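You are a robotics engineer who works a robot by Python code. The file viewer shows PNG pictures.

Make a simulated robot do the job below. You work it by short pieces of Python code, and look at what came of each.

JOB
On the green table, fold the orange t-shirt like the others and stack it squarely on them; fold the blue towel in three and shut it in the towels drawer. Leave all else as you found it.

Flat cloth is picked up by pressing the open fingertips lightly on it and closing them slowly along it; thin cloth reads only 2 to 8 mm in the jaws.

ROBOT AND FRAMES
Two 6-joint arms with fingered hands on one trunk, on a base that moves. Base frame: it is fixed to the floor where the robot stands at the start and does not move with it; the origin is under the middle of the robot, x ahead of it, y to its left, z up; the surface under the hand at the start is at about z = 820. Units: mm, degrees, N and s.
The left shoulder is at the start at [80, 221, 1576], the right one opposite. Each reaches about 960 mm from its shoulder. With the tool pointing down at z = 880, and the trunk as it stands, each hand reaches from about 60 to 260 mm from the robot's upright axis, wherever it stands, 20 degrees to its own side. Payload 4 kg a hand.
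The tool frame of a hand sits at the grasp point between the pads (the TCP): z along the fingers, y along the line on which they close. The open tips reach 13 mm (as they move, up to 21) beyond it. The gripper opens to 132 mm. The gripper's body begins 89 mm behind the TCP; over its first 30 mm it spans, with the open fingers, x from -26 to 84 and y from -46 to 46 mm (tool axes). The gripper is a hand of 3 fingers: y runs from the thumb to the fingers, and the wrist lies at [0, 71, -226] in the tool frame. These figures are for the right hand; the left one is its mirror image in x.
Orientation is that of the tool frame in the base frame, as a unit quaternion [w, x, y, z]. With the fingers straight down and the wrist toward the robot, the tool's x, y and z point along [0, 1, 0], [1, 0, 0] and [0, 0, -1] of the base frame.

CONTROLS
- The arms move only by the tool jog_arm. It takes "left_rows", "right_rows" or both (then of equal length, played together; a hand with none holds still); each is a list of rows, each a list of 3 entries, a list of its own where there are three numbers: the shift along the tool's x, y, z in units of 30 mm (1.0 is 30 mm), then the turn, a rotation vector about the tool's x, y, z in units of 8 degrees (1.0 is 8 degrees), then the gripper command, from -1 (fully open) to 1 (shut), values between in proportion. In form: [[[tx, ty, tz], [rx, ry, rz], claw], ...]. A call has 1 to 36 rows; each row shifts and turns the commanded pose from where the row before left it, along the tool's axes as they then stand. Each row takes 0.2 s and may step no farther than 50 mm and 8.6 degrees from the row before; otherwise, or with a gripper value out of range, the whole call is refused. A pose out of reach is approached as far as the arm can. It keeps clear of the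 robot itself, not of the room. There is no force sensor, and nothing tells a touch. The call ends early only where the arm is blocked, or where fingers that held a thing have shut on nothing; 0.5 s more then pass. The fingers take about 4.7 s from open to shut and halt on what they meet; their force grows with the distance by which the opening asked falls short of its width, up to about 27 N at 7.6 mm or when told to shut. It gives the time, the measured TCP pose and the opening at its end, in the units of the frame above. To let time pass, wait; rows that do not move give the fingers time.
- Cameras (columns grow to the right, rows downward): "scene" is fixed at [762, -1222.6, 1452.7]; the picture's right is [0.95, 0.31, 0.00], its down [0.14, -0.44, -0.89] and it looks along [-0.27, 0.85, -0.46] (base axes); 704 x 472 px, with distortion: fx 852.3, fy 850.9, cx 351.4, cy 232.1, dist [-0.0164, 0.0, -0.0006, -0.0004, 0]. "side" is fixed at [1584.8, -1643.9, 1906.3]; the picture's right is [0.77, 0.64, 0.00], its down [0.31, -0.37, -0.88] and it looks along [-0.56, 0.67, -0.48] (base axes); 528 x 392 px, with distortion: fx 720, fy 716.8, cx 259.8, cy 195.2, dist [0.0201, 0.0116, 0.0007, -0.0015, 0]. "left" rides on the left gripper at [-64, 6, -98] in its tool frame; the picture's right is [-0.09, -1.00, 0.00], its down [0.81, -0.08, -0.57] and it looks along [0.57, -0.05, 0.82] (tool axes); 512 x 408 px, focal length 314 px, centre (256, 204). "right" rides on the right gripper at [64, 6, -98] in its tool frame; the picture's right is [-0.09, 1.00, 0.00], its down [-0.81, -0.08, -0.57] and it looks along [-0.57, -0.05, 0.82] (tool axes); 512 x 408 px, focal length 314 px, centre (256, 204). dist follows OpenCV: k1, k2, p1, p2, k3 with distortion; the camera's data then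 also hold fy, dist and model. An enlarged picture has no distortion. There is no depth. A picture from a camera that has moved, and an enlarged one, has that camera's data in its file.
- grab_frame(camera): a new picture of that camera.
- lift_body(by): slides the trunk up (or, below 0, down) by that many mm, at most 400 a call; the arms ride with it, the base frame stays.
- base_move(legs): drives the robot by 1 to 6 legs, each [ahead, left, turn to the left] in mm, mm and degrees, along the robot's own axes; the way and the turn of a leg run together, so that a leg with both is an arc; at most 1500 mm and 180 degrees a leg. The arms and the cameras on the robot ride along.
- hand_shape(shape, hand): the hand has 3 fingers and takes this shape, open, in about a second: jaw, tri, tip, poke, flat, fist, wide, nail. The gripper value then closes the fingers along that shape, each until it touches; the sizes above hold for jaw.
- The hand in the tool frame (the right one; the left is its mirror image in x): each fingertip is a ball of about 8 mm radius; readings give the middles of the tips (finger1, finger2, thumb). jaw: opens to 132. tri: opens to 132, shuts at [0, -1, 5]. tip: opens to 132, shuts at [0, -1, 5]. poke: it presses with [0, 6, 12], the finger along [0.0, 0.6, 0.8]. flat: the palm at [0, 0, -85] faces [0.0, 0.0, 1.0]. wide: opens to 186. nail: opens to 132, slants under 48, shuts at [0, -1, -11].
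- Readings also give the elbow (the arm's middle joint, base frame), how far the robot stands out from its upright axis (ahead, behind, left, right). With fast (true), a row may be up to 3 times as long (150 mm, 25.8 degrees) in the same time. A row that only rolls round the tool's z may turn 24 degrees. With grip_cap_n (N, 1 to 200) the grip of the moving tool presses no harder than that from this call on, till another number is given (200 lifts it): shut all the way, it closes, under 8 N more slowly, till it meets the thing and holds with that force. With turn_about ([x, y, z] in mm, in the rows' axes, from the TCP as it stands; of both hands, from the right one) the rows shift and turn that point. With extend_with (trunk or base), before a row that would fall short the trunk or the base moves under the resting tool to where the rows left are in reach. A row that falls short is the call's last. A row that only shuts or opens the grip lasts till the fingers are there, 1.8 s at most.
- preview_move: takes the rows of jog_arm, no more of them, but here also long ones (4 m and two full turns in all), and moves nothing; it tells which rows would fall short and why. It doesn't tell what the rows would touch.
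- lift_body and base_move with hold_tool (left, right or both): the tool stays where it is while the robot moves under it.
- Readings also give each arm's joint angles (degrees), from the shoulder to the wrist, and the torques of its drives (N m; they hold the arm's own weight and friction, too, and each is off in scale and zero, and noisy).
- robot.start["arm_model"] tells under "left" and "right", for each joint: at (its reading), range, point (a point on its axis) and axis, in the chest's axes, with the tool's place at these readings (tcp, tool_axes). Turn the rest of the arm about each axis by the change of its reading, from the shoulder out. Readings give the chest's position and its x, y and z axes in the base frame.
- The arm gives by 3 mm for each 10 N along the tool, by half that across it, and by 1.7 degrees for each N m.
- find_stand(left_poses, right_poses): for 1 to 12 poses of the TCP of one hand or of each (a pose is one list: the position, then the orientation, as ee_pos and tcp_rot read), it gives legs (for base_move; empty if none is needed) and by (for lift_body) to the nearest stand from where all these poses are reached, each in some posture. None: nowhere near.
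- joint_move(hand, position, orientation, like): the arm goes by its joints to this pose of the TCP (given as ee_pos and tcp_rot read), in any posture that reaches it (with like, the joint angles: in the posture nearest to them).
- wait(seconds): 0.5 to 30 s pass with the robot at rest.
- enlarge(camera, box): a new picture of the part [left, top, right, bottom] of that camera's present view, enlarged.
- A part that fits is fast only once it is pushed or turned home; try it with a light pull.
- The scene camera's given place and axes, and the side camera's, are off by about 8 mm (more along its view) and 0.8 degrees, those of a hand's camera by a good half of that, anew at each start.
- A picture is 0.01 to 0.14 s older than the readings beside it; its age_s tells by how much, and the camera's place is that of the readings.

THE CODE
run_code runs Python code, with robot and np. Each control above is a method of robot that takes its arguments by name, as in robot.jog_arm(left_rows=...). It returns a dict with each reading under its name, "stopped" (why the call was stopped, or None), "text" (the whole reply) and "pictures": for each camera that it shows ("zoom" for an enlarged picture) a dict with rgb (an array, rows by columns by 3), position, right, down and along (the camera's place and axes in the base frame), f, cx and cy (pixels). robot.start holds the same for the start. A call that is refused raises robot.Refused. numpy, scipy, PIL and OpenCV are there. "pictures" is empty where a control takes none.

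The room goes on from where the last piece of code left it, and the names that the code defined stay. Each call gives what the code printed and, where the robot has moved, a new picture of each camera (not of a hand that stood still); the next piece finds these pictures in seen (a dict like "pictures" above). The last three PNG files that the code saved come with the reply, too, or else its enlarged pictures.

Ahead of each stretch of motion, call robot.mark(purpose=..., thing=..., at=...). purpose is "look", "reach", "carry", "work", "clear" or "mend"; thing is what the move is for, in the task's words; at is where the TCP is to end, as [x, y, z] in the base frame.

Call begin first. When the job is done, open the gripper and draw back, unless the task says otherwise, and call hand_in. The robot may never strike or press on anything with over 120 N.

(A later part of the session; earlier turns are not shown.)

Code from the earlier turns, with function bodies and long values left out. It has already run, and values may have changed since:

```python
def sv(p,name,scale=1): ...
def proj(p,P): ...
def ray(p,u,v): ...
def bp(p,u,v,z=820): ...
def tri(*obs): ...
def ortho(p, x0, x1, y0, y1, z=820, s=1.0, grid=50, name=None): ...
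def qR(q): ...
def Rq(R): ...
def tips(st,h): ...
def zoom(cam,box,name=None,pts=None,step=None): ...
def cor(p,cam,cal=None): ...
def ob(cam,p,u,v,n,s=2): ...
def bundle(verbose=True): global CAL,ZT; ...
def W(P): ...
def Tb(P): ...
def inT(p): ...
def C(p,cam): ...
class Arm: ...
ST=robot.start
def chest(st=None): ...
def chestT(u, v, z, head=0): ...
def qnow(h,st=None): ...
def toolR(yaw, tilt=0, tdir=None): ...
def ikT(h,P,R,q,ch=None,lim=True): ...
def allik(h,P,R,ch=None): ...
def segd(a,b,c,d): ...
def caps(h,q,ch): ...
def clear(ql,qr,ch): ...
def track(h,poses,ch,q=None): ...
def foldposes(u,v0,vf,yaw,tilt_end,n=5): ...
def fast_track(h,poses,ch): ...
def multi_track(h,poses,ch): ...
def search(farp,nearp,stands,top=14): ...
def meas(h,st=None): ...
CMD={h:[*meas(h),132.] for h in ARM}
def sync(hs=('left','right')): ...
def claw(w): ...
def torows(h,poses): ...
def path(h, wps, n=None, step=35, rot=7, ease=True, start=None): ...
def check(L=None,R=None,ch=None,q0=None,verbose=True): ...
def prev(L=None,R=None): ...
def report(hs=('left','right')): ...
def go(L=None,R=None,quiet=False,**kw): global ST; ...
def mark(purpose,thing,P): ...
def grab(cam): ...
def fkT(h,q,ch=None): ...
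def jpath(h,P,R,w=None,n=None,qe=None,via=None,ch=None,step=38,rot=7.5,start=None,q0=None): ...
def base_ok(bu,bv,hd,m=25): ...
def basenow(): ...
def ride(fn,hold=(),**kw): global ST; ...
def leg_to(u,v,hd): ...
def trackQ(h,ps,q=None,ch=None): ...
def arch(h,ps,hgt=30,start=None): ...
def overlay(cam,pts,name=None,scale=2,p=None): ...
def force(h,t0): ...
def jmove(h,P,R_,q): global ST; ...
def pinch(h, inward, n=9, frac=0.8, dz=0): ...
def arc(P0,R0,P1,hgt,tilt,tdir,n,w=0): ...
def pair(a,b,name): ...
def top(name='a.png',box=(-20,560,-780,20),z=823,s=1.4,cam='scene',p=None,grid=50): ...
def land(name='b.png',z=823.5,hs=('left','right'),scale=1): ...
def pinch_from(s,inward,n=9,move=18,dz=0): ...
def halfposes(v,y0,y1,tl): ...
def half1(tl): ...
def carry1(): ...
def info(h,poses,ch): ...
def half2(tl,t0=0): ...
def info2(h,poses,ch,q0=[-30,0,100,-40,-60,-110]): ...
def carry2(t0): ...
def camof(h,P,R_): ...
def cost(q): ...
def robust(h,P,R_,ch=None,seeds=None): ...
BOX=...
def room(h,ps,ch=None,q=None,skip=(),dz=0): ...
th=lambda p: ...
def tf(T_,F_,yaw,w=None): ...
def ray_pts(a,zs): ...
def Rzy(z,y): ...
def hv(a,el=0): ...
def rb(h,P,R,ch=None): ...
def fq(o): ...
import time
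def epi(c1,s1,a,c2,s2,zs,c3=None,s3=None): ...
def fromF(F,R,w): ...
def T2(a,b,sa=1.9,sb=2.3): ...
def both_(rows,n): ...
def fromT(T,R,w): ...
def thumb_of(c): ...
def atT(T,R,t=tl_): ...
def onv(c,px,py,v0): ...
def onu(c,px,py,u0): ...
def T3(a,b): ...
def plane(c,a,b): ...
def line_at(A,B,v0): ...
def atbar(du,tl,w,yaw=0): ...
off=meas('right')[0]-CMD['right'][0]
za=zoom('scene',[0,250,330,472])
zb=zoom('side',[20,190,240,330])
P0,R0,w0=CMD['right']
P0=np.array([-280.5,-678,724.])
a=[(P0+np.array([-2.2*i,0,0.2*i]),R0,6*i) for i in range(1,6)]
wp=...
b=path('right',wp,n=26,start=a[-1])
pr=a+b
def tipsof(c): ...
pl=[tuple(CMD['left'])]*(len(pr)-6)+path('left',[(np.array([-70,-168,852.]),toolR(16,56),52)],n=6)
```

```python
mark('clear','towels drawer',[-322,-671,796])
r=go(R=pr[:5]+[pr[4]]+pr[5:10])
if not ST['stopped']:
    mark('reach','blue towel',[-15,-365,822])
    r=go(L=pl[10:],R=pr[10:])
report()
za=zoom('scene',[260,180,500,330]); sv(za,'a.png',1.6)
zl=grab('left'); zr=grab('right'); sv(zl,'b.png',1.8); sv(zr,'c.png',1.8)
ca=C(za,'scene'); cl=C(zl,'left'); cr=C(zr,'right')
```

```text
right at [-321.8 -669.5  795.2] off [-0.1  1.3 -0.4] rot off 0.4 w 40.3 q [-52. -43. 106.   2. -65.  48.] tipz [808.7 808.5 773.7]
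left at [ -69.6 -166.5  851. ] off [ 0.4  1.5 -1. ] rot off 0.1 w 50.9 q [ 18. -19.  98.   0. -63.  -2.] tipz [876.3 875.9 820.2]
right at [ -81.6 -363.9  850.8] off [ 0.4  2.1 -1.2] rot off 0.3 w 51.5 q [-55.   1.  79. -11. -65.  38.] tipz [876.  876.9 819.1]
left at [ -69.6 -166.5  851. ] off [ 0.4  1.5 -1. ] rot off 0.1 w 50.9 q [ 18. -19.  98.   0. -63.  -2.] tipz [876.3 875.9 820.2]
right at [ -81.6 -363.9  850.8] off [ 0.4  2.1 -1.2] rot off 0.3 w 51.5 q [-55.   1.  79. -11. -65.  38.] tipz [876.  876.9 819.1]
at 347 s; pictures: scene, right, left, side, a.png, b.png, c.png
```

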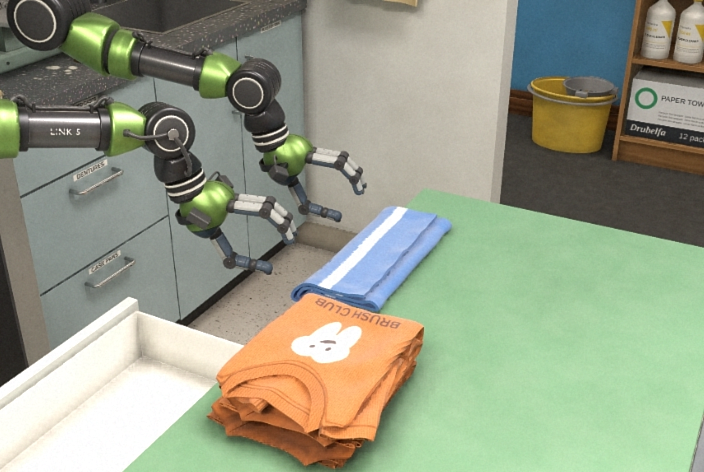

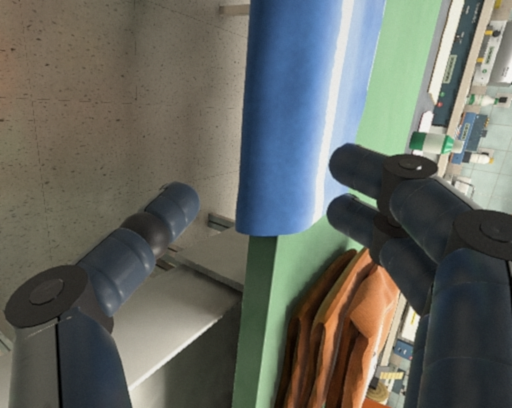

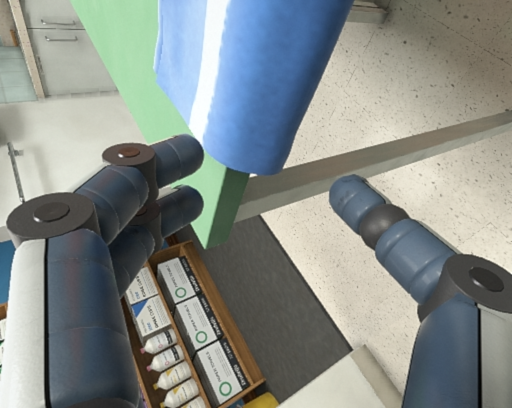

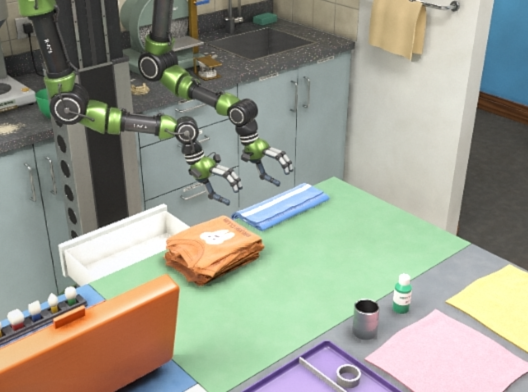

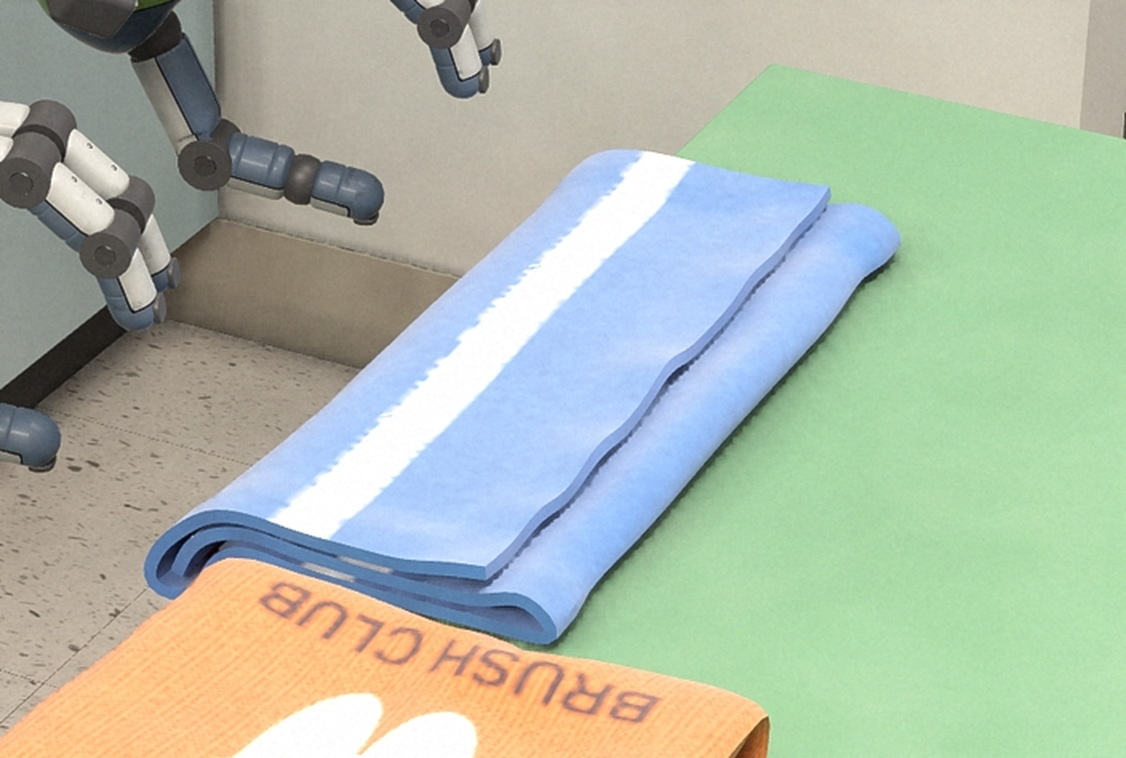

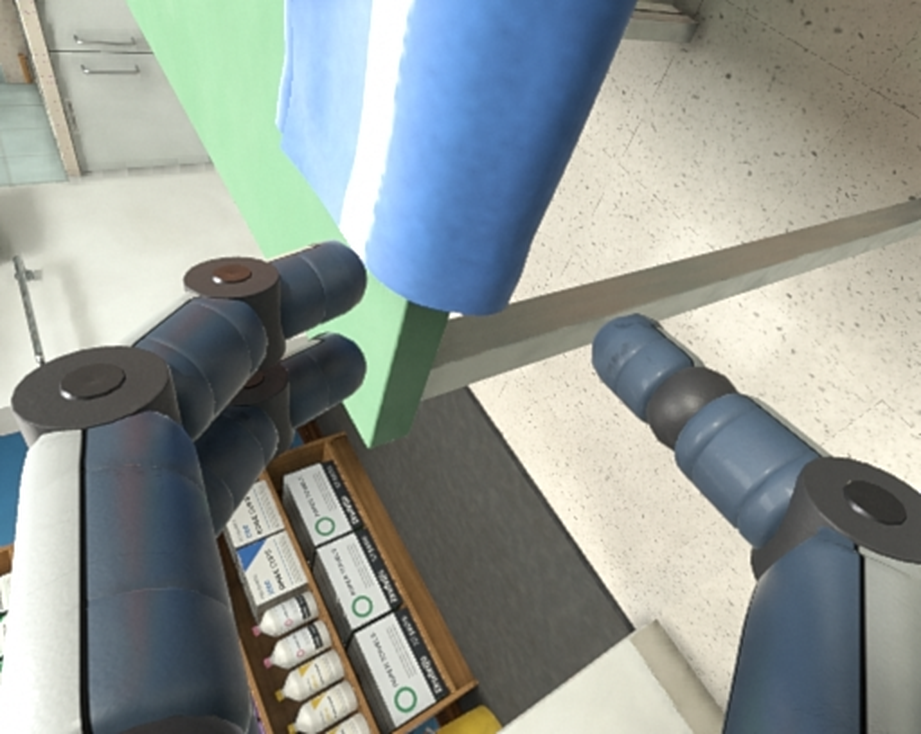

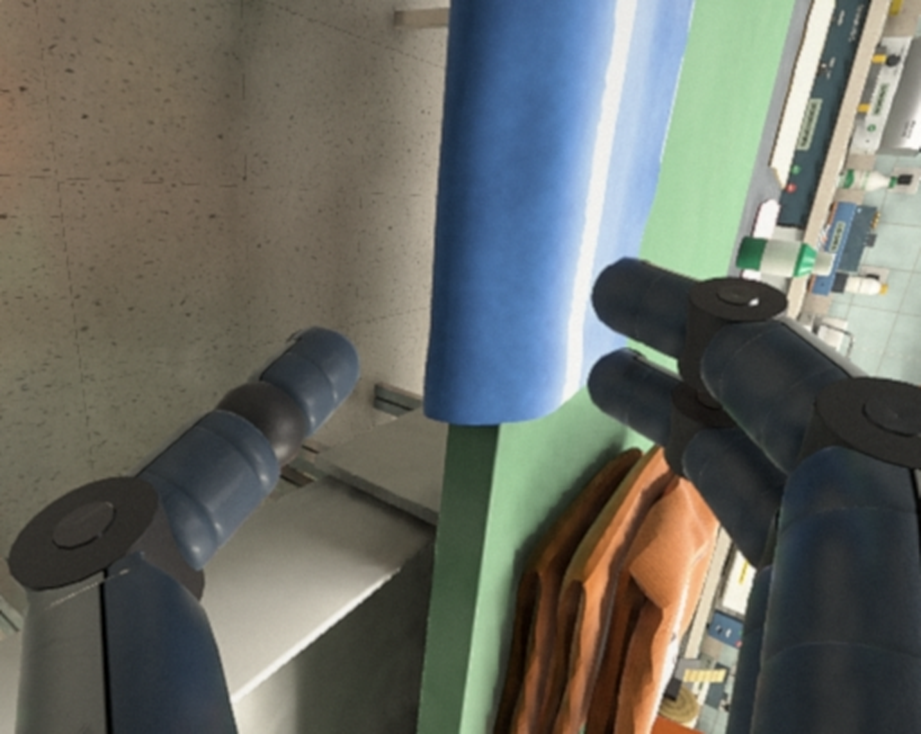

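```python
for a in [(510,305),(490,315),(450,312),(405,298),(375,277),(350,245)]:
    print('L',a,[np.round(onv(cl,a[0]/1.8,a[1]/1.8,v0),1) for v0 in (-123,-126)])
for a in [(424,410),(445,423),(500,424),(545,415),(575,393)]:
    print('R',a,[np.round(onv(cr,a[0]/1.8,a[1]/1.8,v0),1) for v0 in (-402,-405)])
for a in [(145,565),(165,598),(190,585),(165,530),(215,510),(275,520),(190,553),(180,570),(487,578),(558,630)]:
    print('S',a,[np.round(onv(ca,a[0]/1.6,a[1]/1.6,v0),1) for v0 in (-403,)])
print(np.round(bp(ca,548/1.6,643/1.6,821)), np.round(bp(ca,830/1.6,187/1.6,846)))
```

```text
L (510, 305) [array([ -26.8, -123. ,  794.9]), array([ -29.1, -126. ,  797.7])]
L (490, 315) [array([ -28.8, -123. ,  805.2]), array([ -31.1, -126. ,  807.8])]
L (450, 312) [array([ -23.2, -123. ,  818.6]), array([ -25.6, -126. ,  820.8])]
L (405, 298) [array([ -12.5, -123. ,  830.5]), array([ -15.2, -126. ,  832.5])]
L (375, 277) [array([  -0.1, -123. ,  835.8]), array([  -3.1, -126. ,  837.7])]
L (350, 245) [array([  17.7, -123. ,  837. ]), array([  14.4, -126. ,  838.9])]
R (424, 410) [array([ -34.6, -402. ,  808.3]), array([ -28.8, -405. ,  804.3])]
R (445, 423) [array([ -38.3, -402. ,  819.6]), array([ -32.7, -405. ,  816. ])]
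R (500, 424) [array([ -25.8, -402. ,  833.3]), array([ -19.7, -405. ,  830.3])]
R (545, 415) [array([  -7.3, -402. ,  841.2]), array([  -0.4, -405. ,  838.5])]
R (575, 393) [array([  22.5, -402. ,  840.6]), array([  30.6, -405. ,  837.9])]
S (145, 565) [array([ -34.4, -403. ,  810.2])]
S (165, 598) [array([ -27.7, -403. ,  800.3])]
S (190, 585) [array([ -18.6, -403. ,  807.6])]
S (165, 530) [array([ -26.7, -403. ,  824.9])]
S (215, 510) [array([  -8.8, -403. ,  837. ])]
S (275, 520) [array([  11.9, -403. ,  839.3])]
S (190, 553) [array([ -18.1, -403. ,  819.2])]
S (180, 570) [array([ -21.9, -403. ,  812. ])]
S (487, 578) [array([  82.6, -403. ,  839.3])]
S (558, 630) [array([ 105.6, -403. ,  828.2])]
[ 101. -400.  821.] [  79. -135.  846.]
at 347 s; pictures: none, as the robot has not moved
```

```python
out={}
for h,vg,yaw,dz in (('left',-166,12,0),('right',-364,16,3)):
    RB=toolR(yaw,72); Ra=toolR(yaw+3,62)
    a=path(h,[(fromT([-72,vg,793+dz],Ra,60),Ra,60),(fromT([-42,vg,781+dz],toolR(yaw+1,68),62),toolR(yaw+1,68),62),(fromT([-10,vg,782+dz],RB,62),RB,62)],n=10)
    for (u,z,w) in [(-9,787+dz,60),(-12,793+dz*0.7,56),(-15,799+dz*0.3,51),(-17,805,46),(-17,810,41),(-15,814,36),(-14,816,31)]:
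        a.append((fromT([u,vg,z],RB,w),RB,w))
    out[h]=a
check(out['left'],out['right']); print(room('right',out['right']),room('left',out['left']))
print([(np.round(tipsof(c)[0][[0,2]]).tolist(),np.round(tipsof(c)[1][[0,2]]).tolist()) for c in out['left']])
prev(out['left'],out['right'])
```

```text
left n 17 err 0.2 margin 47 max dq [1. 1. 3. 1. 4. 1.] end [ 17. -13.  83.   4. -38.  -7.]
right n 17 err 0.1 margin 29 max dq [1. 1. 3. 3. 3. 2.] end [-51.   8.  60. -25. -44.  49.]
clear 34 at row 9
right room {'table': (-17, 9)}
left room {'table': (-19, 9)}
-17 -19
[([-84.0, 816.0], [-46.0, 874.0]), ([-81.0, 806.0], [-43.0, 868.0]), ([-75.0, 797.0], [-39.0, 862.0]), ([-69.0, 790.0], [-34.0, 859.0]), ([-59.0, 785.0], [-26.0, 856.0]), ([-48.0, 782.0], [-17.0, 854.0]), ([-37.0, 781.0], [-8.0, 854.0]), ([-26.0, 781.0], [1.0, 855.0]), ([-15.0, 781.0], [10.0, 856.0]), ([-10.0, 782.0], [15.0, 857.0]), ([-9.0, 787.0], [15.0, 860.0]), ([-12.0, 793.0], [11.0, 862.0]), ([-15.0, 799.0], [6.0, 863.0]), ([-17.0, 805.0], [3.0, 865.0]), ([-17.0, 810.0], [1.0, 865.0]), ([-15.0, 814.0], [2.0, 864.0]), ([-14.0, 816.0], [1.0, 861.0])]
every row is in reach
left fingertips at the last pose, as now bent (base frame): [[439.0, -51.0, 869.0], [438.0, -27.0, 869.0], [417.0, -40.0, 805.0]]
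right fingertips at the last pose, as now bent (base frame): [[405.0, -221.0, 870.0], [408.0, -245.0, 870.0], [384.0, -235.0, 805.0]]
at 347 s; pictures: scene, side
```

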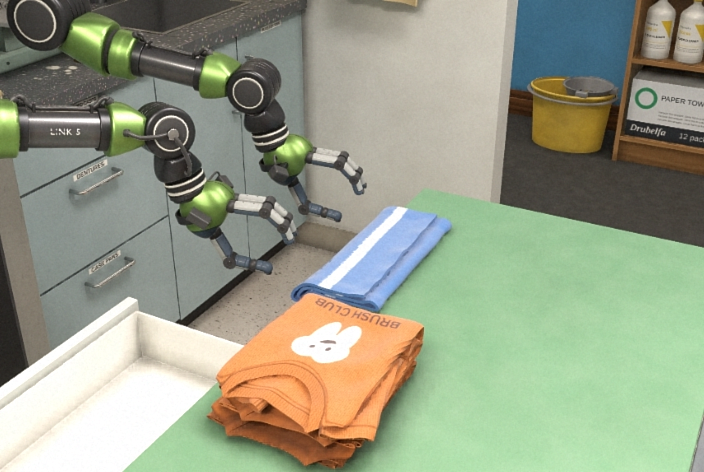

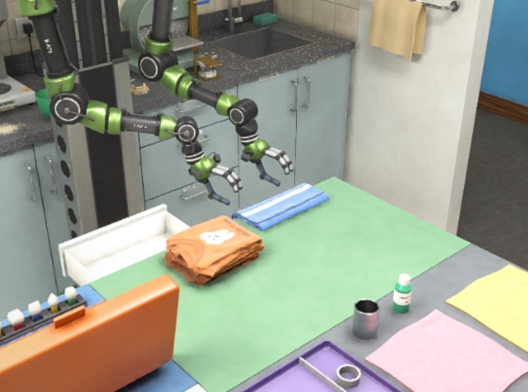

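```python
r=go(L=out['left'],R=out['right'])
report()
za=zoom('scene',[260,180,500,330]); sv(za,'a.png',1.6)
```

```text
left at [ -10.4 -163.7  839.3] off [ 0.1  1.6 -0.8] rot off 0.4 w 30.4 q [ 17. -14.  84.   4. -38.  -7.] tipz [859.8 860.  814.8]
right at [  -9.8 -361.6  839.1] off [ 0.7  1.4 -1. ] rot off 0.4 w 32.0 q [-51.   8.  60. -26. -45.  50.] tipz [860.2 860.4 813.8]
left at [ -10.4 -163.7  839.3] off [ 0.1  1.6 -0.8] rot off 0.4 w 30.4 q [ 17. -14.  84.   4. -38.  -7.] tipz [859.8 860.  814.8]
right at [  -9.8 -361.6  839.1] off [ 0.7  1.4 -1. ] rot off 0.4 w 32.0 q [-51.   8.  60. -26. -45.  50.] tipz [860.2 860.4 813.8]
at 352 s; pictures: scene, right, left, side, a.png
```

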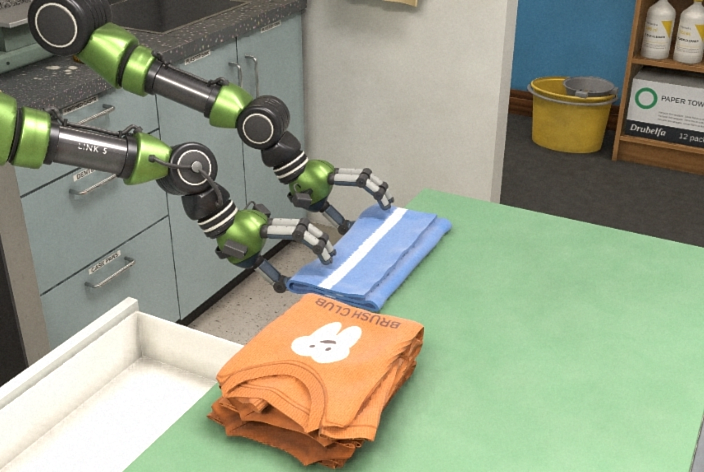

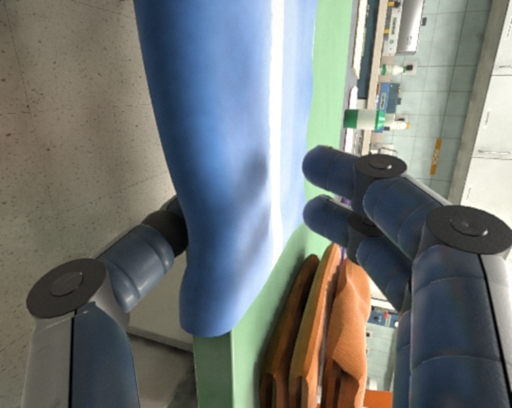

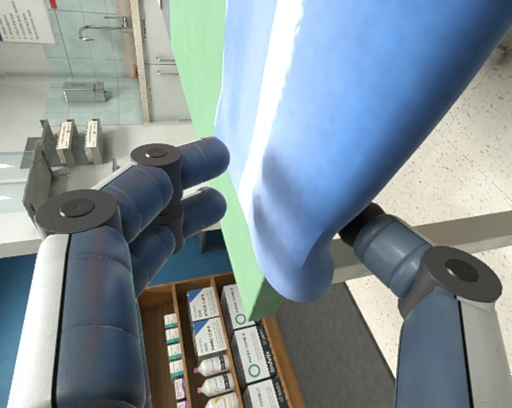

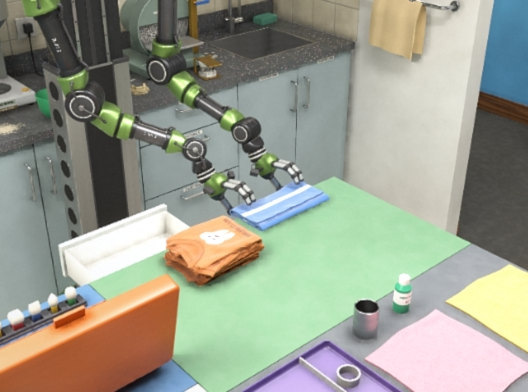

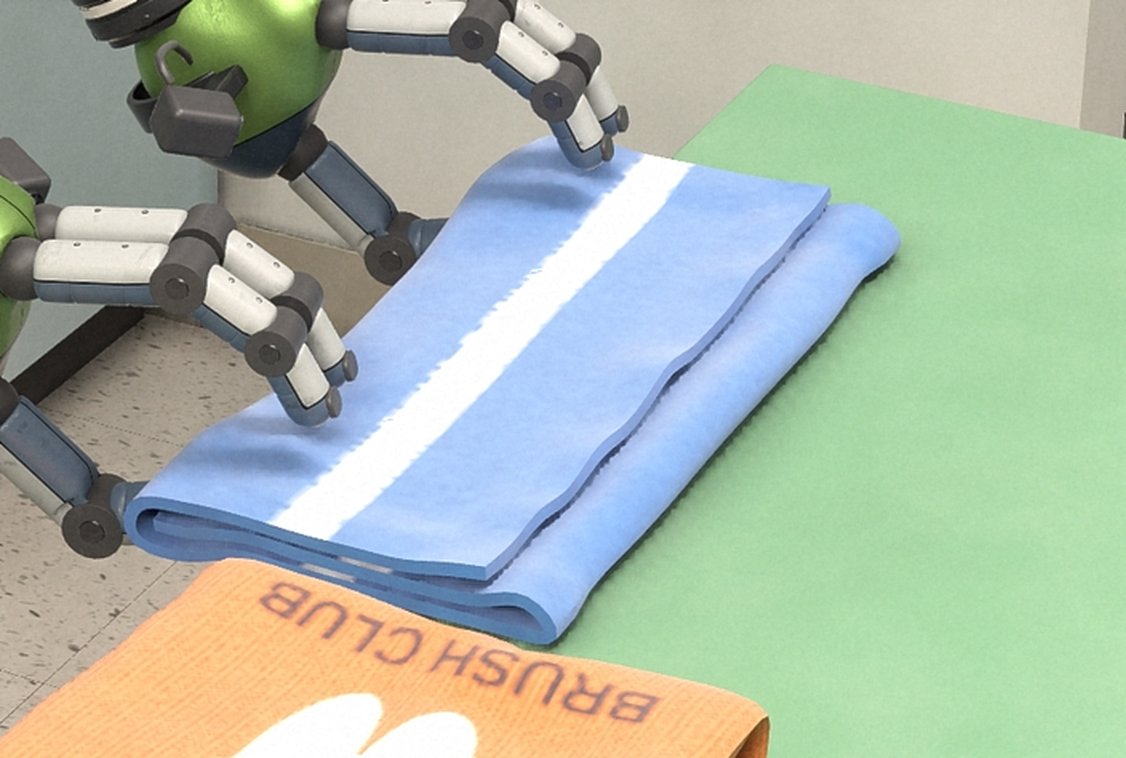

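```python
out={}
for h,vg in (('left',-166),('right',-364)):
    RB=CMD[h][1]
    a=[(fromT([-14,vg,816.5+1.5*i/4],RB,w),RB,w) for i,w in enumerate((25,20,15,10,6))]
    a+=[(a[-1][0],RB,0),(a[-1][0],RB,0)]
    out[h]=a
r=go(L=out['left'],R=out['right'])
report(); print(ST['left_fingertips'],ST['right_fingertips'])
za=zoom('scene',[260,180,500,330]); sv(za,'a.png',1.6)
```

```text
left at [ -13.6 -164.7  829.8] off [ 0.7  1.3 -0.4] rot off 0.4 w 9.6 q [ 17. -14.  82.   4. -36.  -8.] tipz [838.7 838.8 820.6]
right at [ -13.  -362.6  830. ] off [ 1.2  1.5 -0.2] rot off 0.3 w 10.9 q [-51.   9.  58. -27. -43.  51.] tipz [838.  838.  821.5]
left at [ -13.6 -164.7  829.8] off [ 0.7  1.3 -0.4] rot off 0.4 w 9.6 q [ 17. -14.  82.   4. -36.  -8.] tipz [838.7 838.8 820.6]
right at [ -13.  -362.6  830. ] off [ 1.2  1.5 -0.2] rot off 0.3 w 10.9 q [-51.   9.  58. -27. -43.  51.] tipz [838.  838.  821.5]
[[-12.5, 10.8, 4.1], [11.3, 10.7, 4.0], [-0.7, -8.8, 2.7]] [[12.8, 9.5, 3.1], [-11.9, 9.8, 4.4], [0.1, -8.7, 0.9]]
at 353 s; pictures: scene, right, left, side, a.png
```

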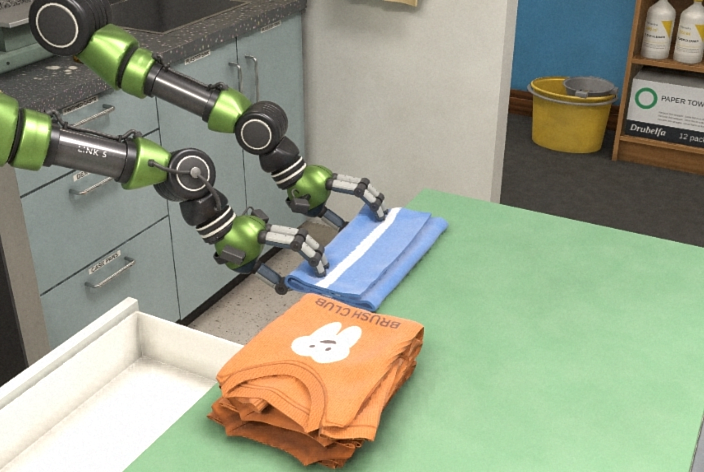

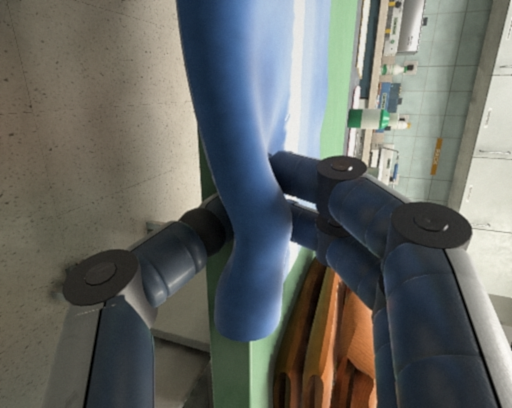

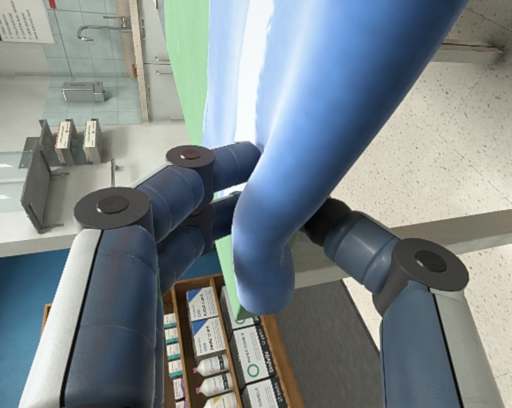

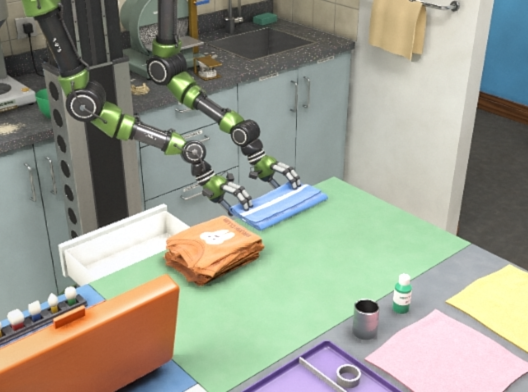

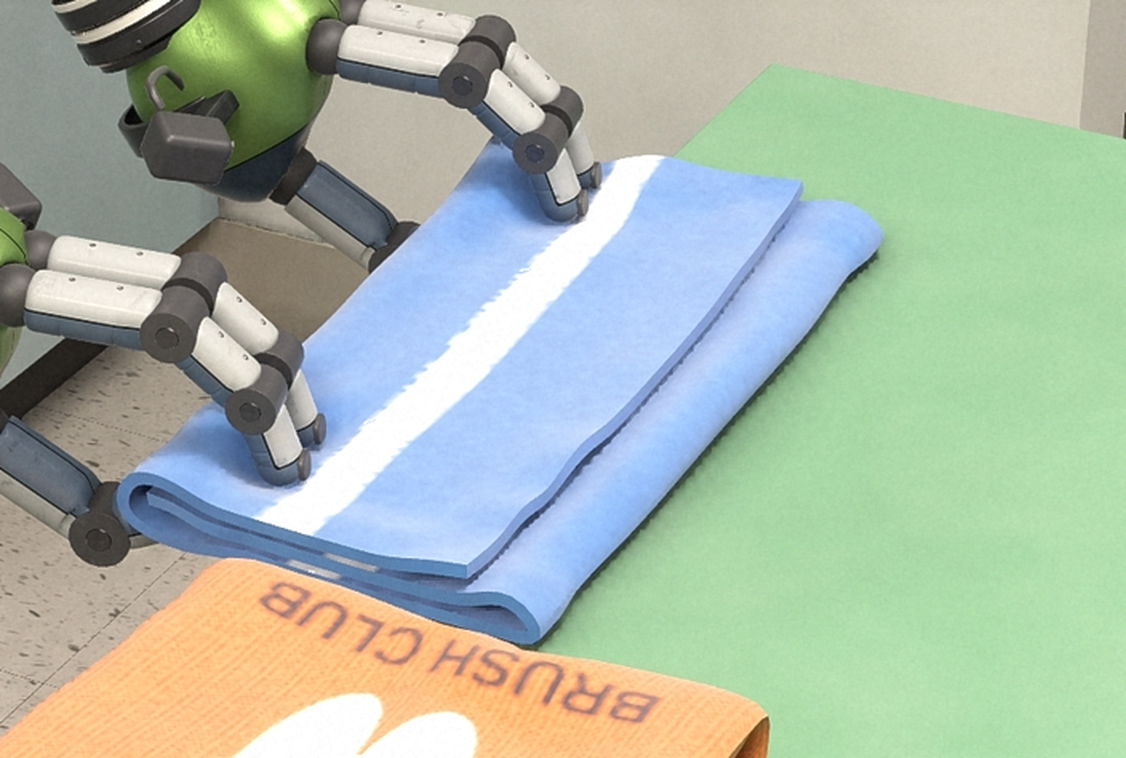

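```python
SH=-402.5
rows=[(-20,878,60,0,10,14),(-46,922,46,-8,8,12),(-76,942,39,-50,6,10),(-84,942,38,-200,2,7),(-82,936,36,-350,-2,4),(-78,915,34,SH,-3,3)]
wl=[(np.array([u,-166+dv,z],float),toolR(yl,tl),0) for u,z,tl,dv,yl,yr in rows]
wr=[(np.array([u,-363+dv,z],float),toolR(yr,tl),0) for u,z,tl,dv,yl,yr in rows]
pl=path('left',wl,n=34); pr=path('right',wr,n=34)
check(pl,pr); print(room('right',pr),room('left',pl)); prev(pl,pr)
print([np.round(c[0]).tolist() for c in pl])
```

```text
left n 34 err 0.1 margin 10 max dq [3. 2. 4. 0. 7. 3.] end [ -44.    5.   92.    4. -102.   41.]
right n 34 err 0.1 margin 10 max dq [3. 2. 5. 4. 6. 4.] end [   9.  -12.  110.   -1. -104.  -13.]
clear 30 at row 34
right room {'table': (0, 0)}
left room {'table': (0, 0)}
0 0
every row is in reach
left fingertips at the last pose, as now bent (base frame): [[299.0, -440.0, 918.0], [303.0, -417.0, 917.0], [284.0, -425.0, 908.0]]
right fingertips at the last pose, as now bent (base frame): [[268.0, -609.0, 918.0], [267.0, -633.0, 917.0], [251.0, -619.0, 909.0]]
[[-14.0, -166.0, 837.0], [-15.0, -166.0, 849.0], [-17.0, -166.0, 862.0], [-19.0, -166.0, 875.0], [-22.0, -166.0, 886.0], [-28.0, -167.0, 898.0], [-34.0, -169.0, 908.0], [-42.0, -172.0, 918.0], [-50.0, -176.0, 926.0], [-61.0, -187.0, 934.0], [-71.0, -203.0, 940.0], [-76.0, -218.0, 942.0], [-78.0, -232.0, 942.0], [-79.0, -248.0, 942.0], [-81.0, -264.0, 942.0], [-82.0, -281.0, 942.0], [-83.0, -298.0, 942.0], [-83.0, -316.0, 942.0], [-84.0, -333.0, 942.0], [-84.0, -351.0, 942.0], [-84.0, -367.0, 942.0], [-84.0, -384.0, 942.0], [-84.0, -401.0, 942.0], [-84.0, -418.0, 941.0], [-84.0, -434.0, 941.0], [-83.0, -451.0, 940.0], [-83.0, -468.0, 939.0], [-83.0, -484.0, 938.0], [-82.0, -501.0, 937.0], [-82.0, -517.0, 936.0], [-81.0, -532.0, 932.0],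 [-80.0, -548.0, 926.0], [-79.0, -562.0, 919.0], [-78.0, -568.0, 915.0]]
at 353 s; pictures: scene, side
```

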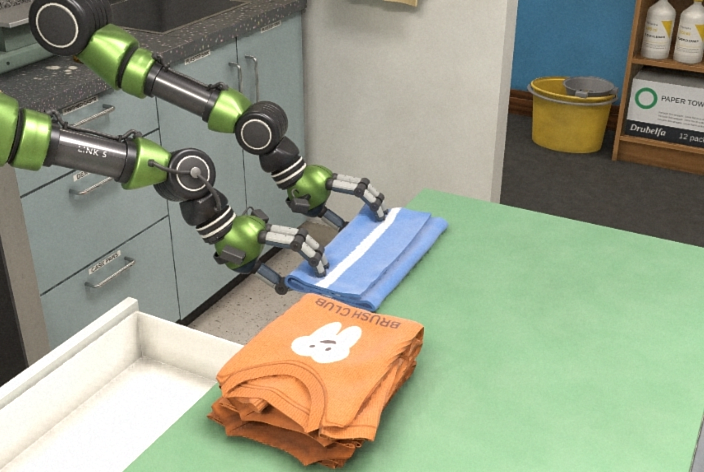

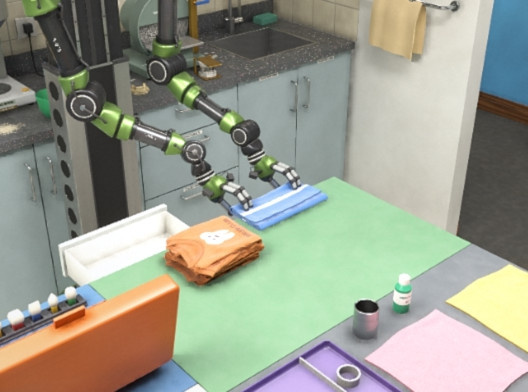

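```python
mark('carry','blue towel',[-140,-568,728])
r=go(L=pl[:12],R=pr[:12])
report()
za=zoom('scene',[210,140,450,330]); sv(za,'a.png',1.6)
```

```text
left at [ -75.8 -216.3  941.2] off [ 0.4  1.4 -0.8] rot off 0.2 w 9.9 q [  11.  -15.  116.    0. -102.   -5.] tipz [944.3 944.8 933.6]
right at [ -75.3 -413.   941.4] off [ 0.9  1.7 -0.6] rot off 0.2 w 10.2 q [ -46.    4.   97.    1. -102.   36.] tipz [944.5 944.5 935.2]
left at [ -75.8 -216.3  941.2] off [ 0.4  1.4 -0.8] rot off 0.2 w 9.9 q [  11.  -15.  116.    0. -102.   -5.] tipz [944.3 944.8 933.6]
right at [ -75.3 -413.   941.4] off [ 0.9  1.7 -0.6] rot off 0.2 w 10.2 q [ -46.    4.   97.    1. -102.   36.] tipz [944.5 944.5 935.2]
at 356 s; pictures: scene, right, left, side, a.png
```

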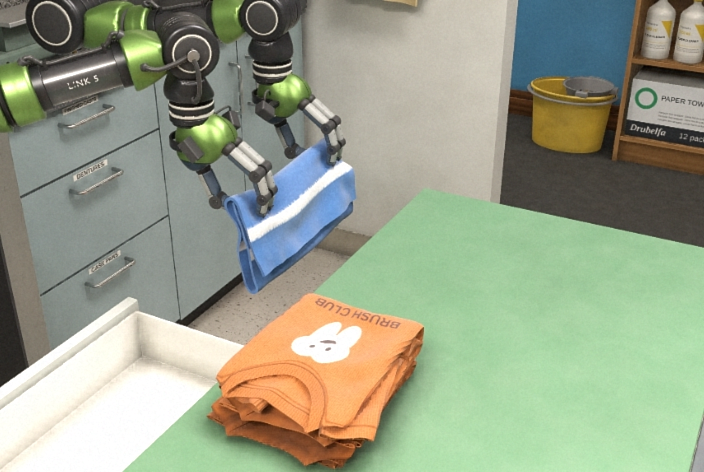

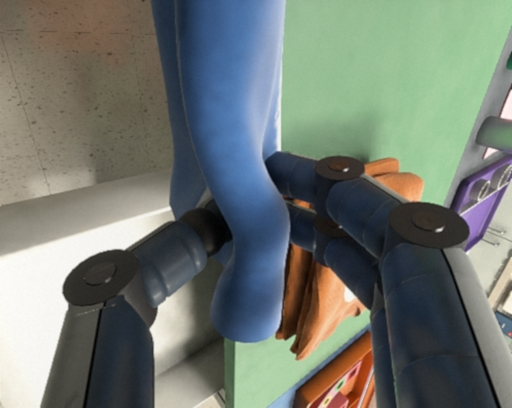

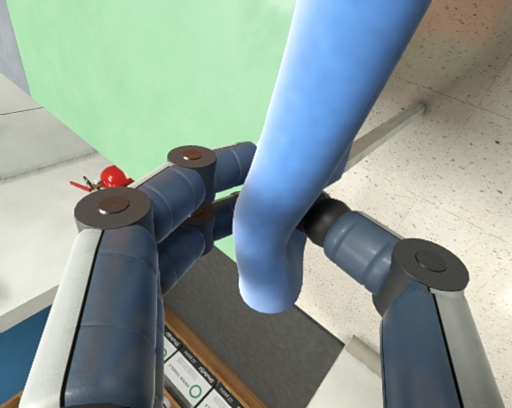

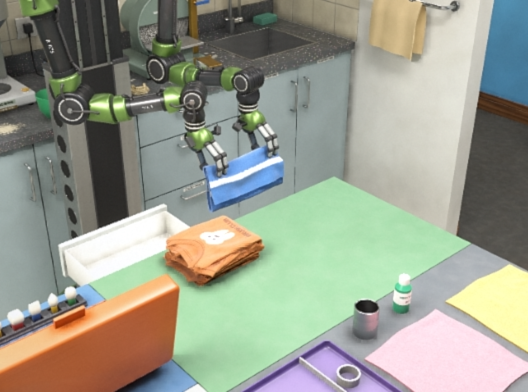

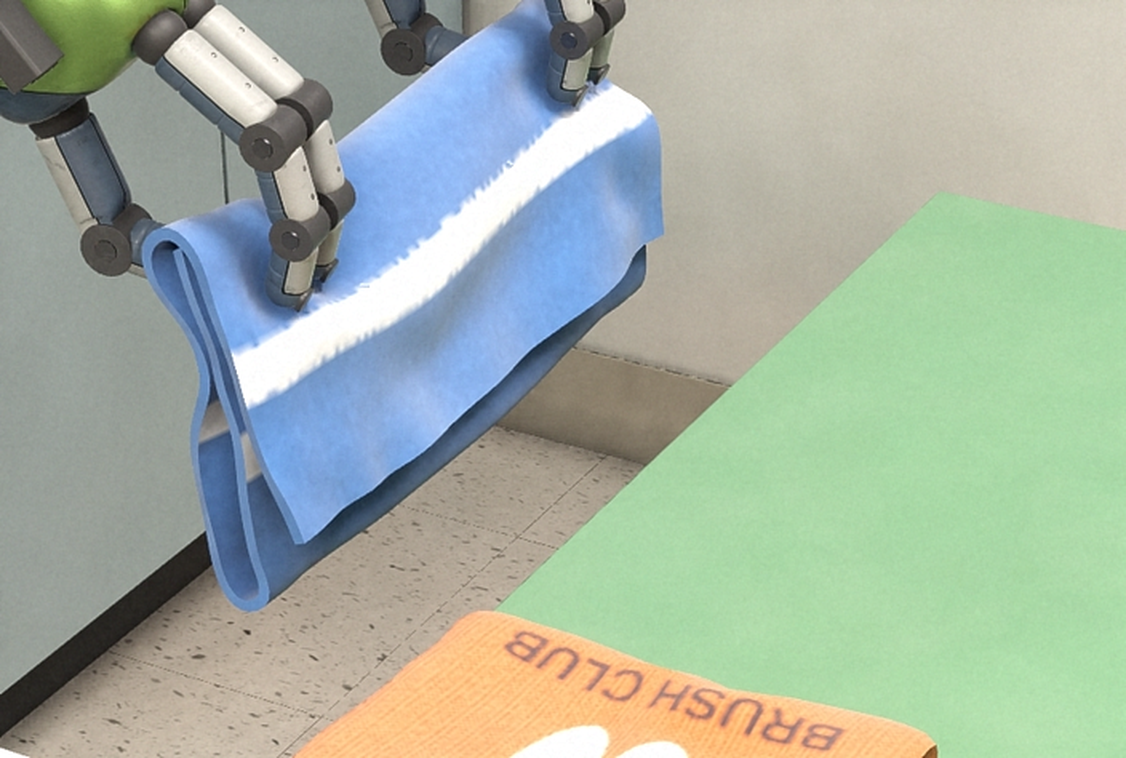

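```python
r=go(L=pl[12:],R=pr[12:])
report()
time.sleep(1.5)
za=zoom('scene',[0,200,300,472]); sv(za,'a.png',1.7); zb=zoom('side',[50,170,220,300]); sv(zb,'b.png',2.1)
ca=C(za,'scene'); cb=C(zb,'side')
```

```text
left at [ -77.  -567.5  915.1] off [1.  1.  0.1] rot off 0.2 w 9.9 q [ -44.    4.   94.    4. -102.   41.] tipz [917.3 917.8 907.9]
right at [ -76.8 -763.9  915.6] off [1.2 1.6 0.6] rot off 0.1 w 10.2 q [   8.  -12.  111.   -1. -104.  -12.] tipz [917.9 918.  910. ]
left at [ -77.  -567.5  915.1] off [1.  1.  0.1] rot off 0.2 w 9.9 q [ -44.    4.   94.    4. -102.   41.] tipz [917.3 917.8 907.9]
right at [ -76.8 -763.9  915.6] off [1.2 1.6 0.6] rot off 0.1 w 10.2 q [   8.  -12.  111.   -1. -104.  -12.] tipz [917.9 918.  910. ]
at 364 s; pictures: scene, right, left, side, a.png, b.png
```

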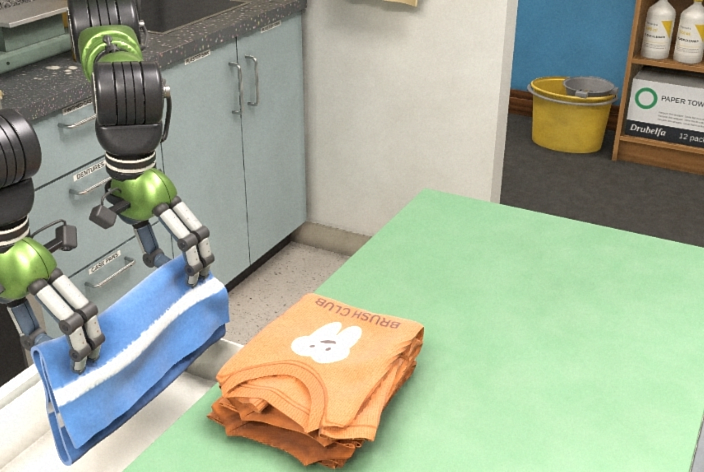

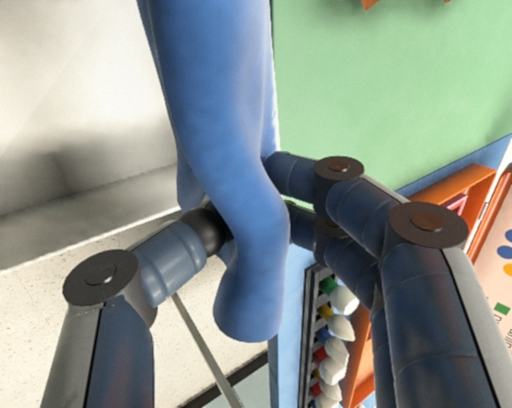

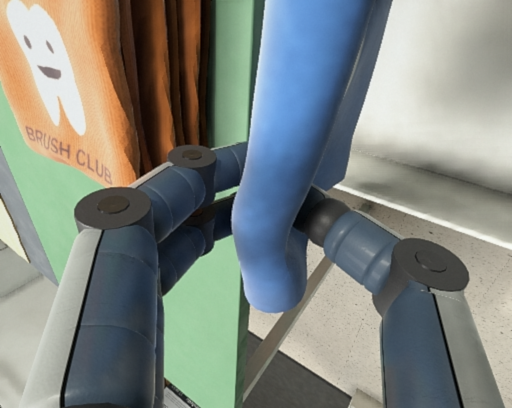

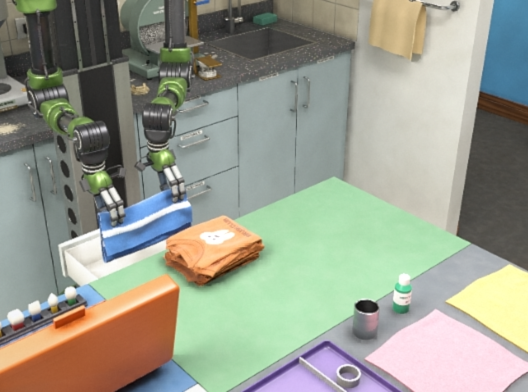

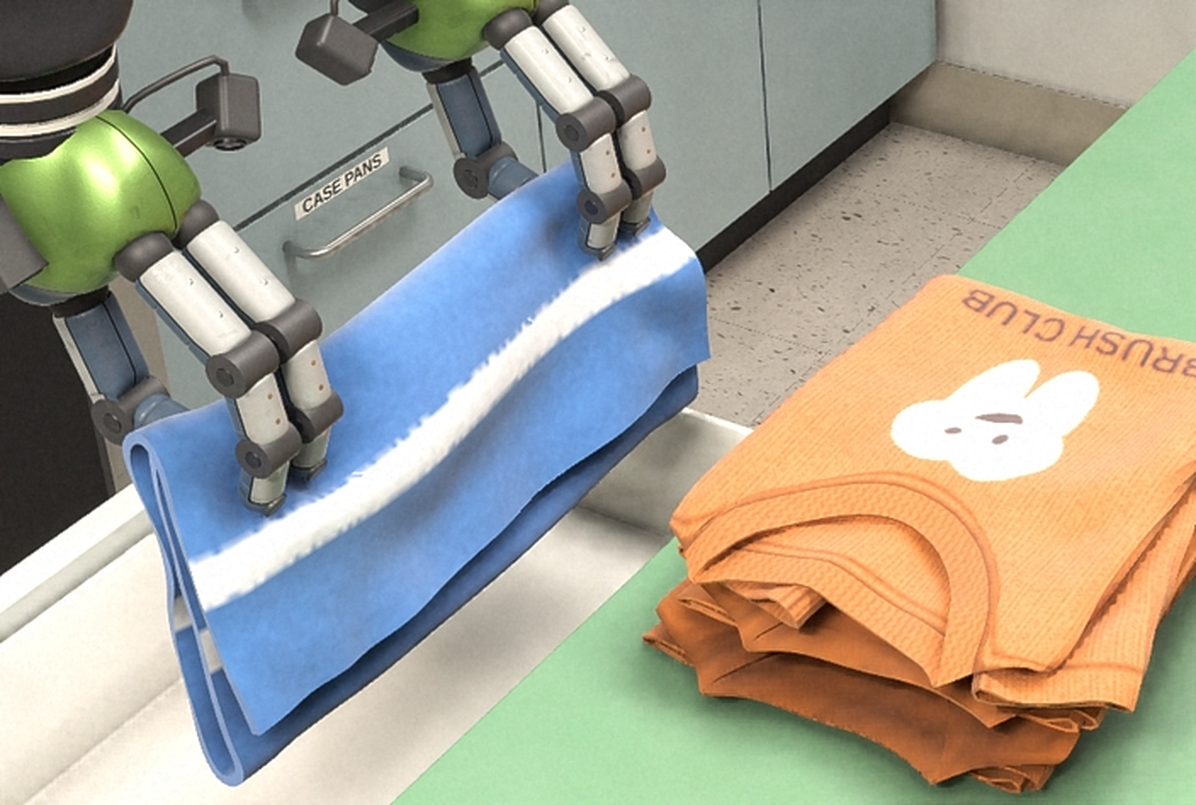

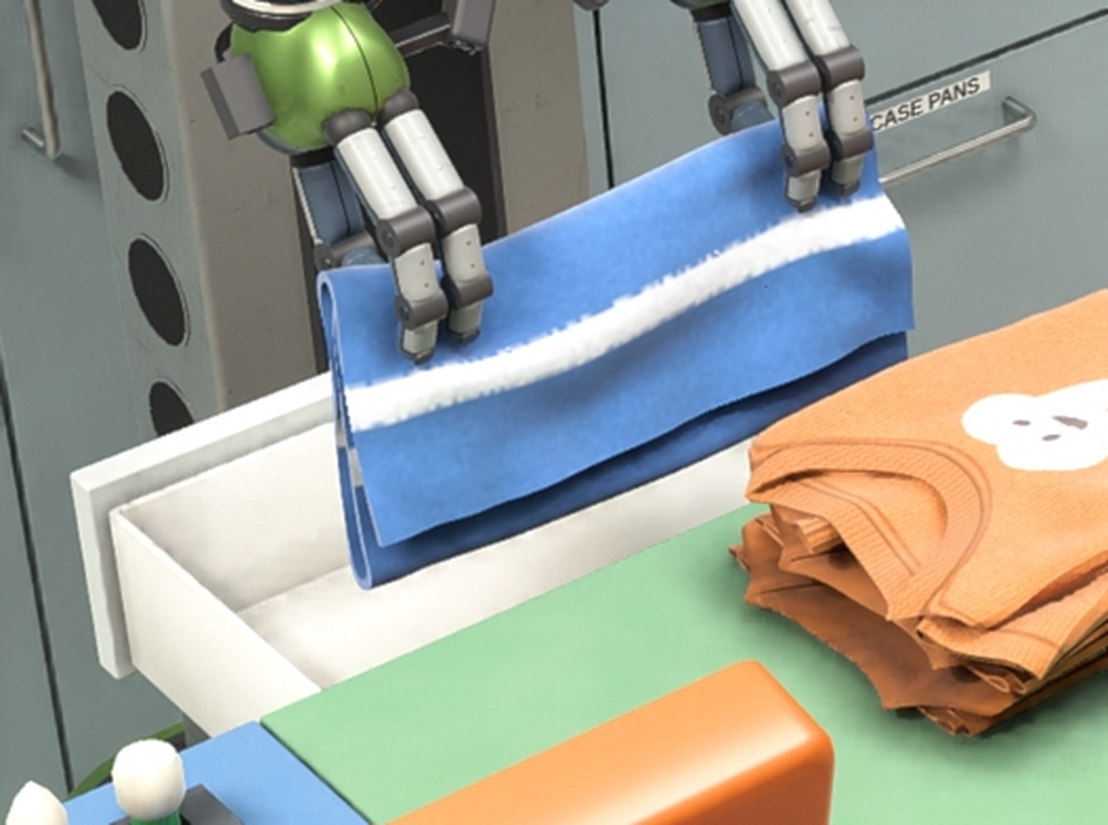

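```python
print('far crease right',T2((232,785),(366,589),1.7,2.1))
print('B right',T2((256,735),(383,546),1.7,2.1))
print('B left',T2((709,358),(914,328),1.7,2.1))
print('tip right',T2((133,437),(324,272),1.7,2.1))
print('far crease left',np.round(onv(ca,692/1.7,402/1.7,-527)))
print('drawer inner top right',np.round(bp(cb,124/2.1,511/2.1,773)),'front',np.round(bp(cb,70/2.1,472/2.1,788)))
```

```text
far crease right (array([ -72., -808.,  807.]), [0.7, 0.7])
B right (array([ -57., -805.,  835.]), [0.8, 0.8])
B left (array([ -47., -535.,  839.]), [0.2, 0.2])
tip right (array([-107., -791.,  941.]), [0.9, 0.9])
far crease left [ -65. -527.  805.]
drawer inner top right [-244. -834.  773.] front [-267. -846.  788.]
at 364 s; pictures: none, as the robot has not moved
```

```python
BOX['dfront']=([-267,-850,686],[-250,-488,789]); BOX['dinner']=([-251,-841,690],[-244,-494,774]); BOX['dbar']=([-308,-740,720],[-296,-612,733])
def handpts(h,c):
    P,R,w=c; s=(w+17)/2; m=1 if h=='right' else -1
    L_=[((0,-s,4),10),((12,s,5),10),((-12,s,5),10),((0,-(38+0.3*w),-33),11),((0,-(35+0.15*w),-60),11),((0,-33,-85),12),
        ((12,42+0.3*w,-42),11),((-12,42+0.3*w,-42),11),((0,-20,-105),28),((0,-20,-138),32),((64*m,6,-98),24),((-50*m,0,-105),26)]
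    return [(P+R@np.array(p,float),r) for p,r in L_]
def room2(h,ps,names):
    o={}
    for nm in names:
        lo,hi=map(np.array,BOX[nm]); best=(999,-1)
        for i,c in enumerate(ps):
            for p,r in handpts(h,c):
                d_=np.linalg.norm(np.maximum(np.maximum(lo-p,p-hi),0))-r
                if d_<best[0]: best=(round(float(d_)),i)
        o[nm]=best
    return o
lay={};rel={}
for h,v_,yaw in (('left',-568.5,-3),('right',-765.5,3)):
    rows=[(-58,865,30),(-49,815,27),(-62,800,27),(-92,783,29),(-119,755,32),(-136,726,34)]
    lay[h]=path(h,[(np.array([u,v_,z],float),toolR(yaw,tl),0) for u,z,tl in rows],n=20)
    P0,R0,_=lay[h][-1]; T0=thumb_of([P0,R0,4])
    a=[(fromT(T0+np.array([-0.8*i,0,0.3*i]),R0,w),R0,w) for i,w in enumerate([8,14,20,26,32],1)]
    R1=toolR(yaw,28); R2=toolR(yaw,22); R3=toolR(yaw,28)
    wp=[(fromT(T0+np.array([-24,0,11]),R1,44),R1,44),(fromT(T0+np.array([-44,0,30]),R2,48),R2,48),(fromT(T0+np.array([-52,0,70]),R2,48),R2,48),(fromT(T0+np.array([-55,0,115]),R3,48),R3,48)]
    rel[h]=a+path(h,wp,n=13,start=a[-1])
check(lay['left']+rel['left'],lay['right']+rel['right'])
nm=['dfront','dinner','dleft','dright','dfloor','table','stack']
for h in ('left','right'): print(h,room2(h,lay[h],nm),'\n   ',room2(h,rel[h],nm))
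prev(lay['left']+rel['left'][:16],lay['right']+rel['right'][:16])
```

```text
left n 38 err 0.2 margin 13 max dq [1. 1. 4. 2. 4. 1.] end [-51.  -2.  90.   9. -97.  49.]
right n 38 err 0.2 margin 11 max dq [1. 2. 3. 0. 4. 1.] end [ 11. -22. 108.  -3. -98. -14.]
clear 26 at row 31
left {'dfront': (13, 19), 'dinner': (15, 19), 'dleft': (16, 19), 'dright': (184, 19), 'dfloor': (12, 19), 'table': (29, 8), 'stack': (55, 8)} 
    {'dfront': (14, 0), 'dinner': (13, 10), 'dleft': (17, 0), 'dright': (185, 1), 'dfloor': (11, 0), 'table': (98, 5), 'stack': (135, 4)}
right {'dfront': (13, 19), 'dinner': (15, 19), 'dleft': (183, 19), 'dright': (16, 19), 'dfloor': (12, 19), 'table': (29, 8), 'stack': (63, 8)} 
    {'dfront': (14, 0), 'dinner': (13, 10), 'dleft': (184, 1), 'dright': (18, 0), 'dfloor': (11, 0), 'table': (98, 5), 'stack': (139, 4)}
every row is in reach
left fingertips at the last pose, as now bent (base frame): [[208.0, -426.0, 834.0], [213.0, -402.0, 834.0], [193.0, -410.0, 827.0]]
right fingertips at the last pose, as now bent (base frame): [[177.0, -593.0, 834.0], [175.0, -617.0, 835.0], [160.0, -603.0, 829.0]]
at 364 s; pictures: scene, side
```

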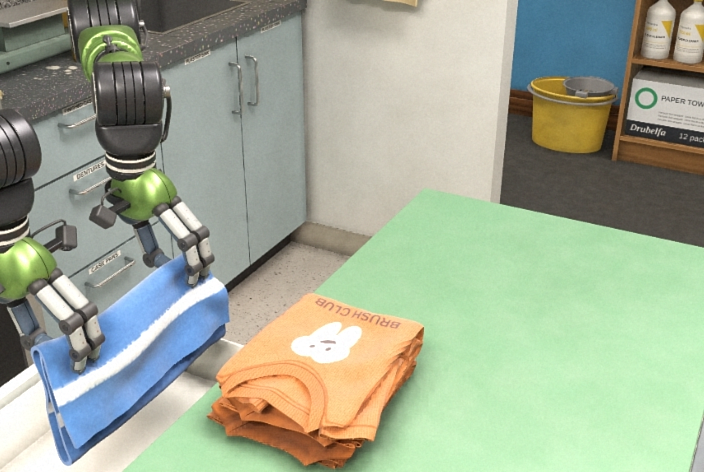

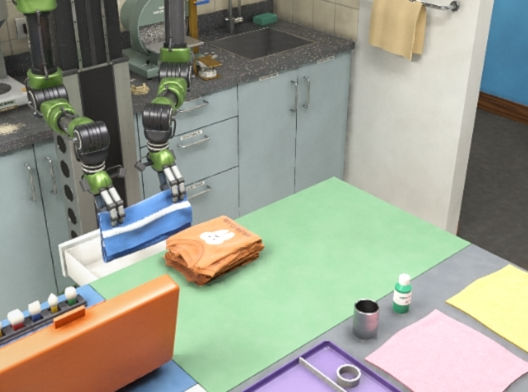

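```python
r=go(L=lay['left'],R=lay['right'])
report()
za=zoom('scene',[0,230,300,472]); sv(za,'a.png',1.7); zb=zoom('side',[50,170,220,300]); sv(zb,'b.png',2.1)
```

```text
left at [-135.2 -567.7  726.1] off [0.8 0.8 0.1] rot off 0.4 w 9.9 q [-50.   6.  58.   5. -69.  45.] tipz [728.3 728.7 719. ]
right at [-135.6 -764.8  726.5] off [0.4 0.7 0.5] rot off 0.3 w 10.2 q [ 10. -14.  79.  -2. -72. -13.] tipz [728.8 728.8 720.9]
left at [-135.2 -567.7  726.1] off [0.8 0.8 0.1] rot off 0.4 w 9.9 q [-50.   6.  58.   5. -69.  45.] tipz [728.3 728.7 719. ]
right at [-135.6 -764.8  726.5] off [0.4 0.7 0.5] rot off 0.3 w 10.2 q [ 10. -14.  79.  -2. -72. -13.] tipz [728.8 728.8 720.9]
at 368 s; pictures: scene, right, left, side, a.png, b.png
```

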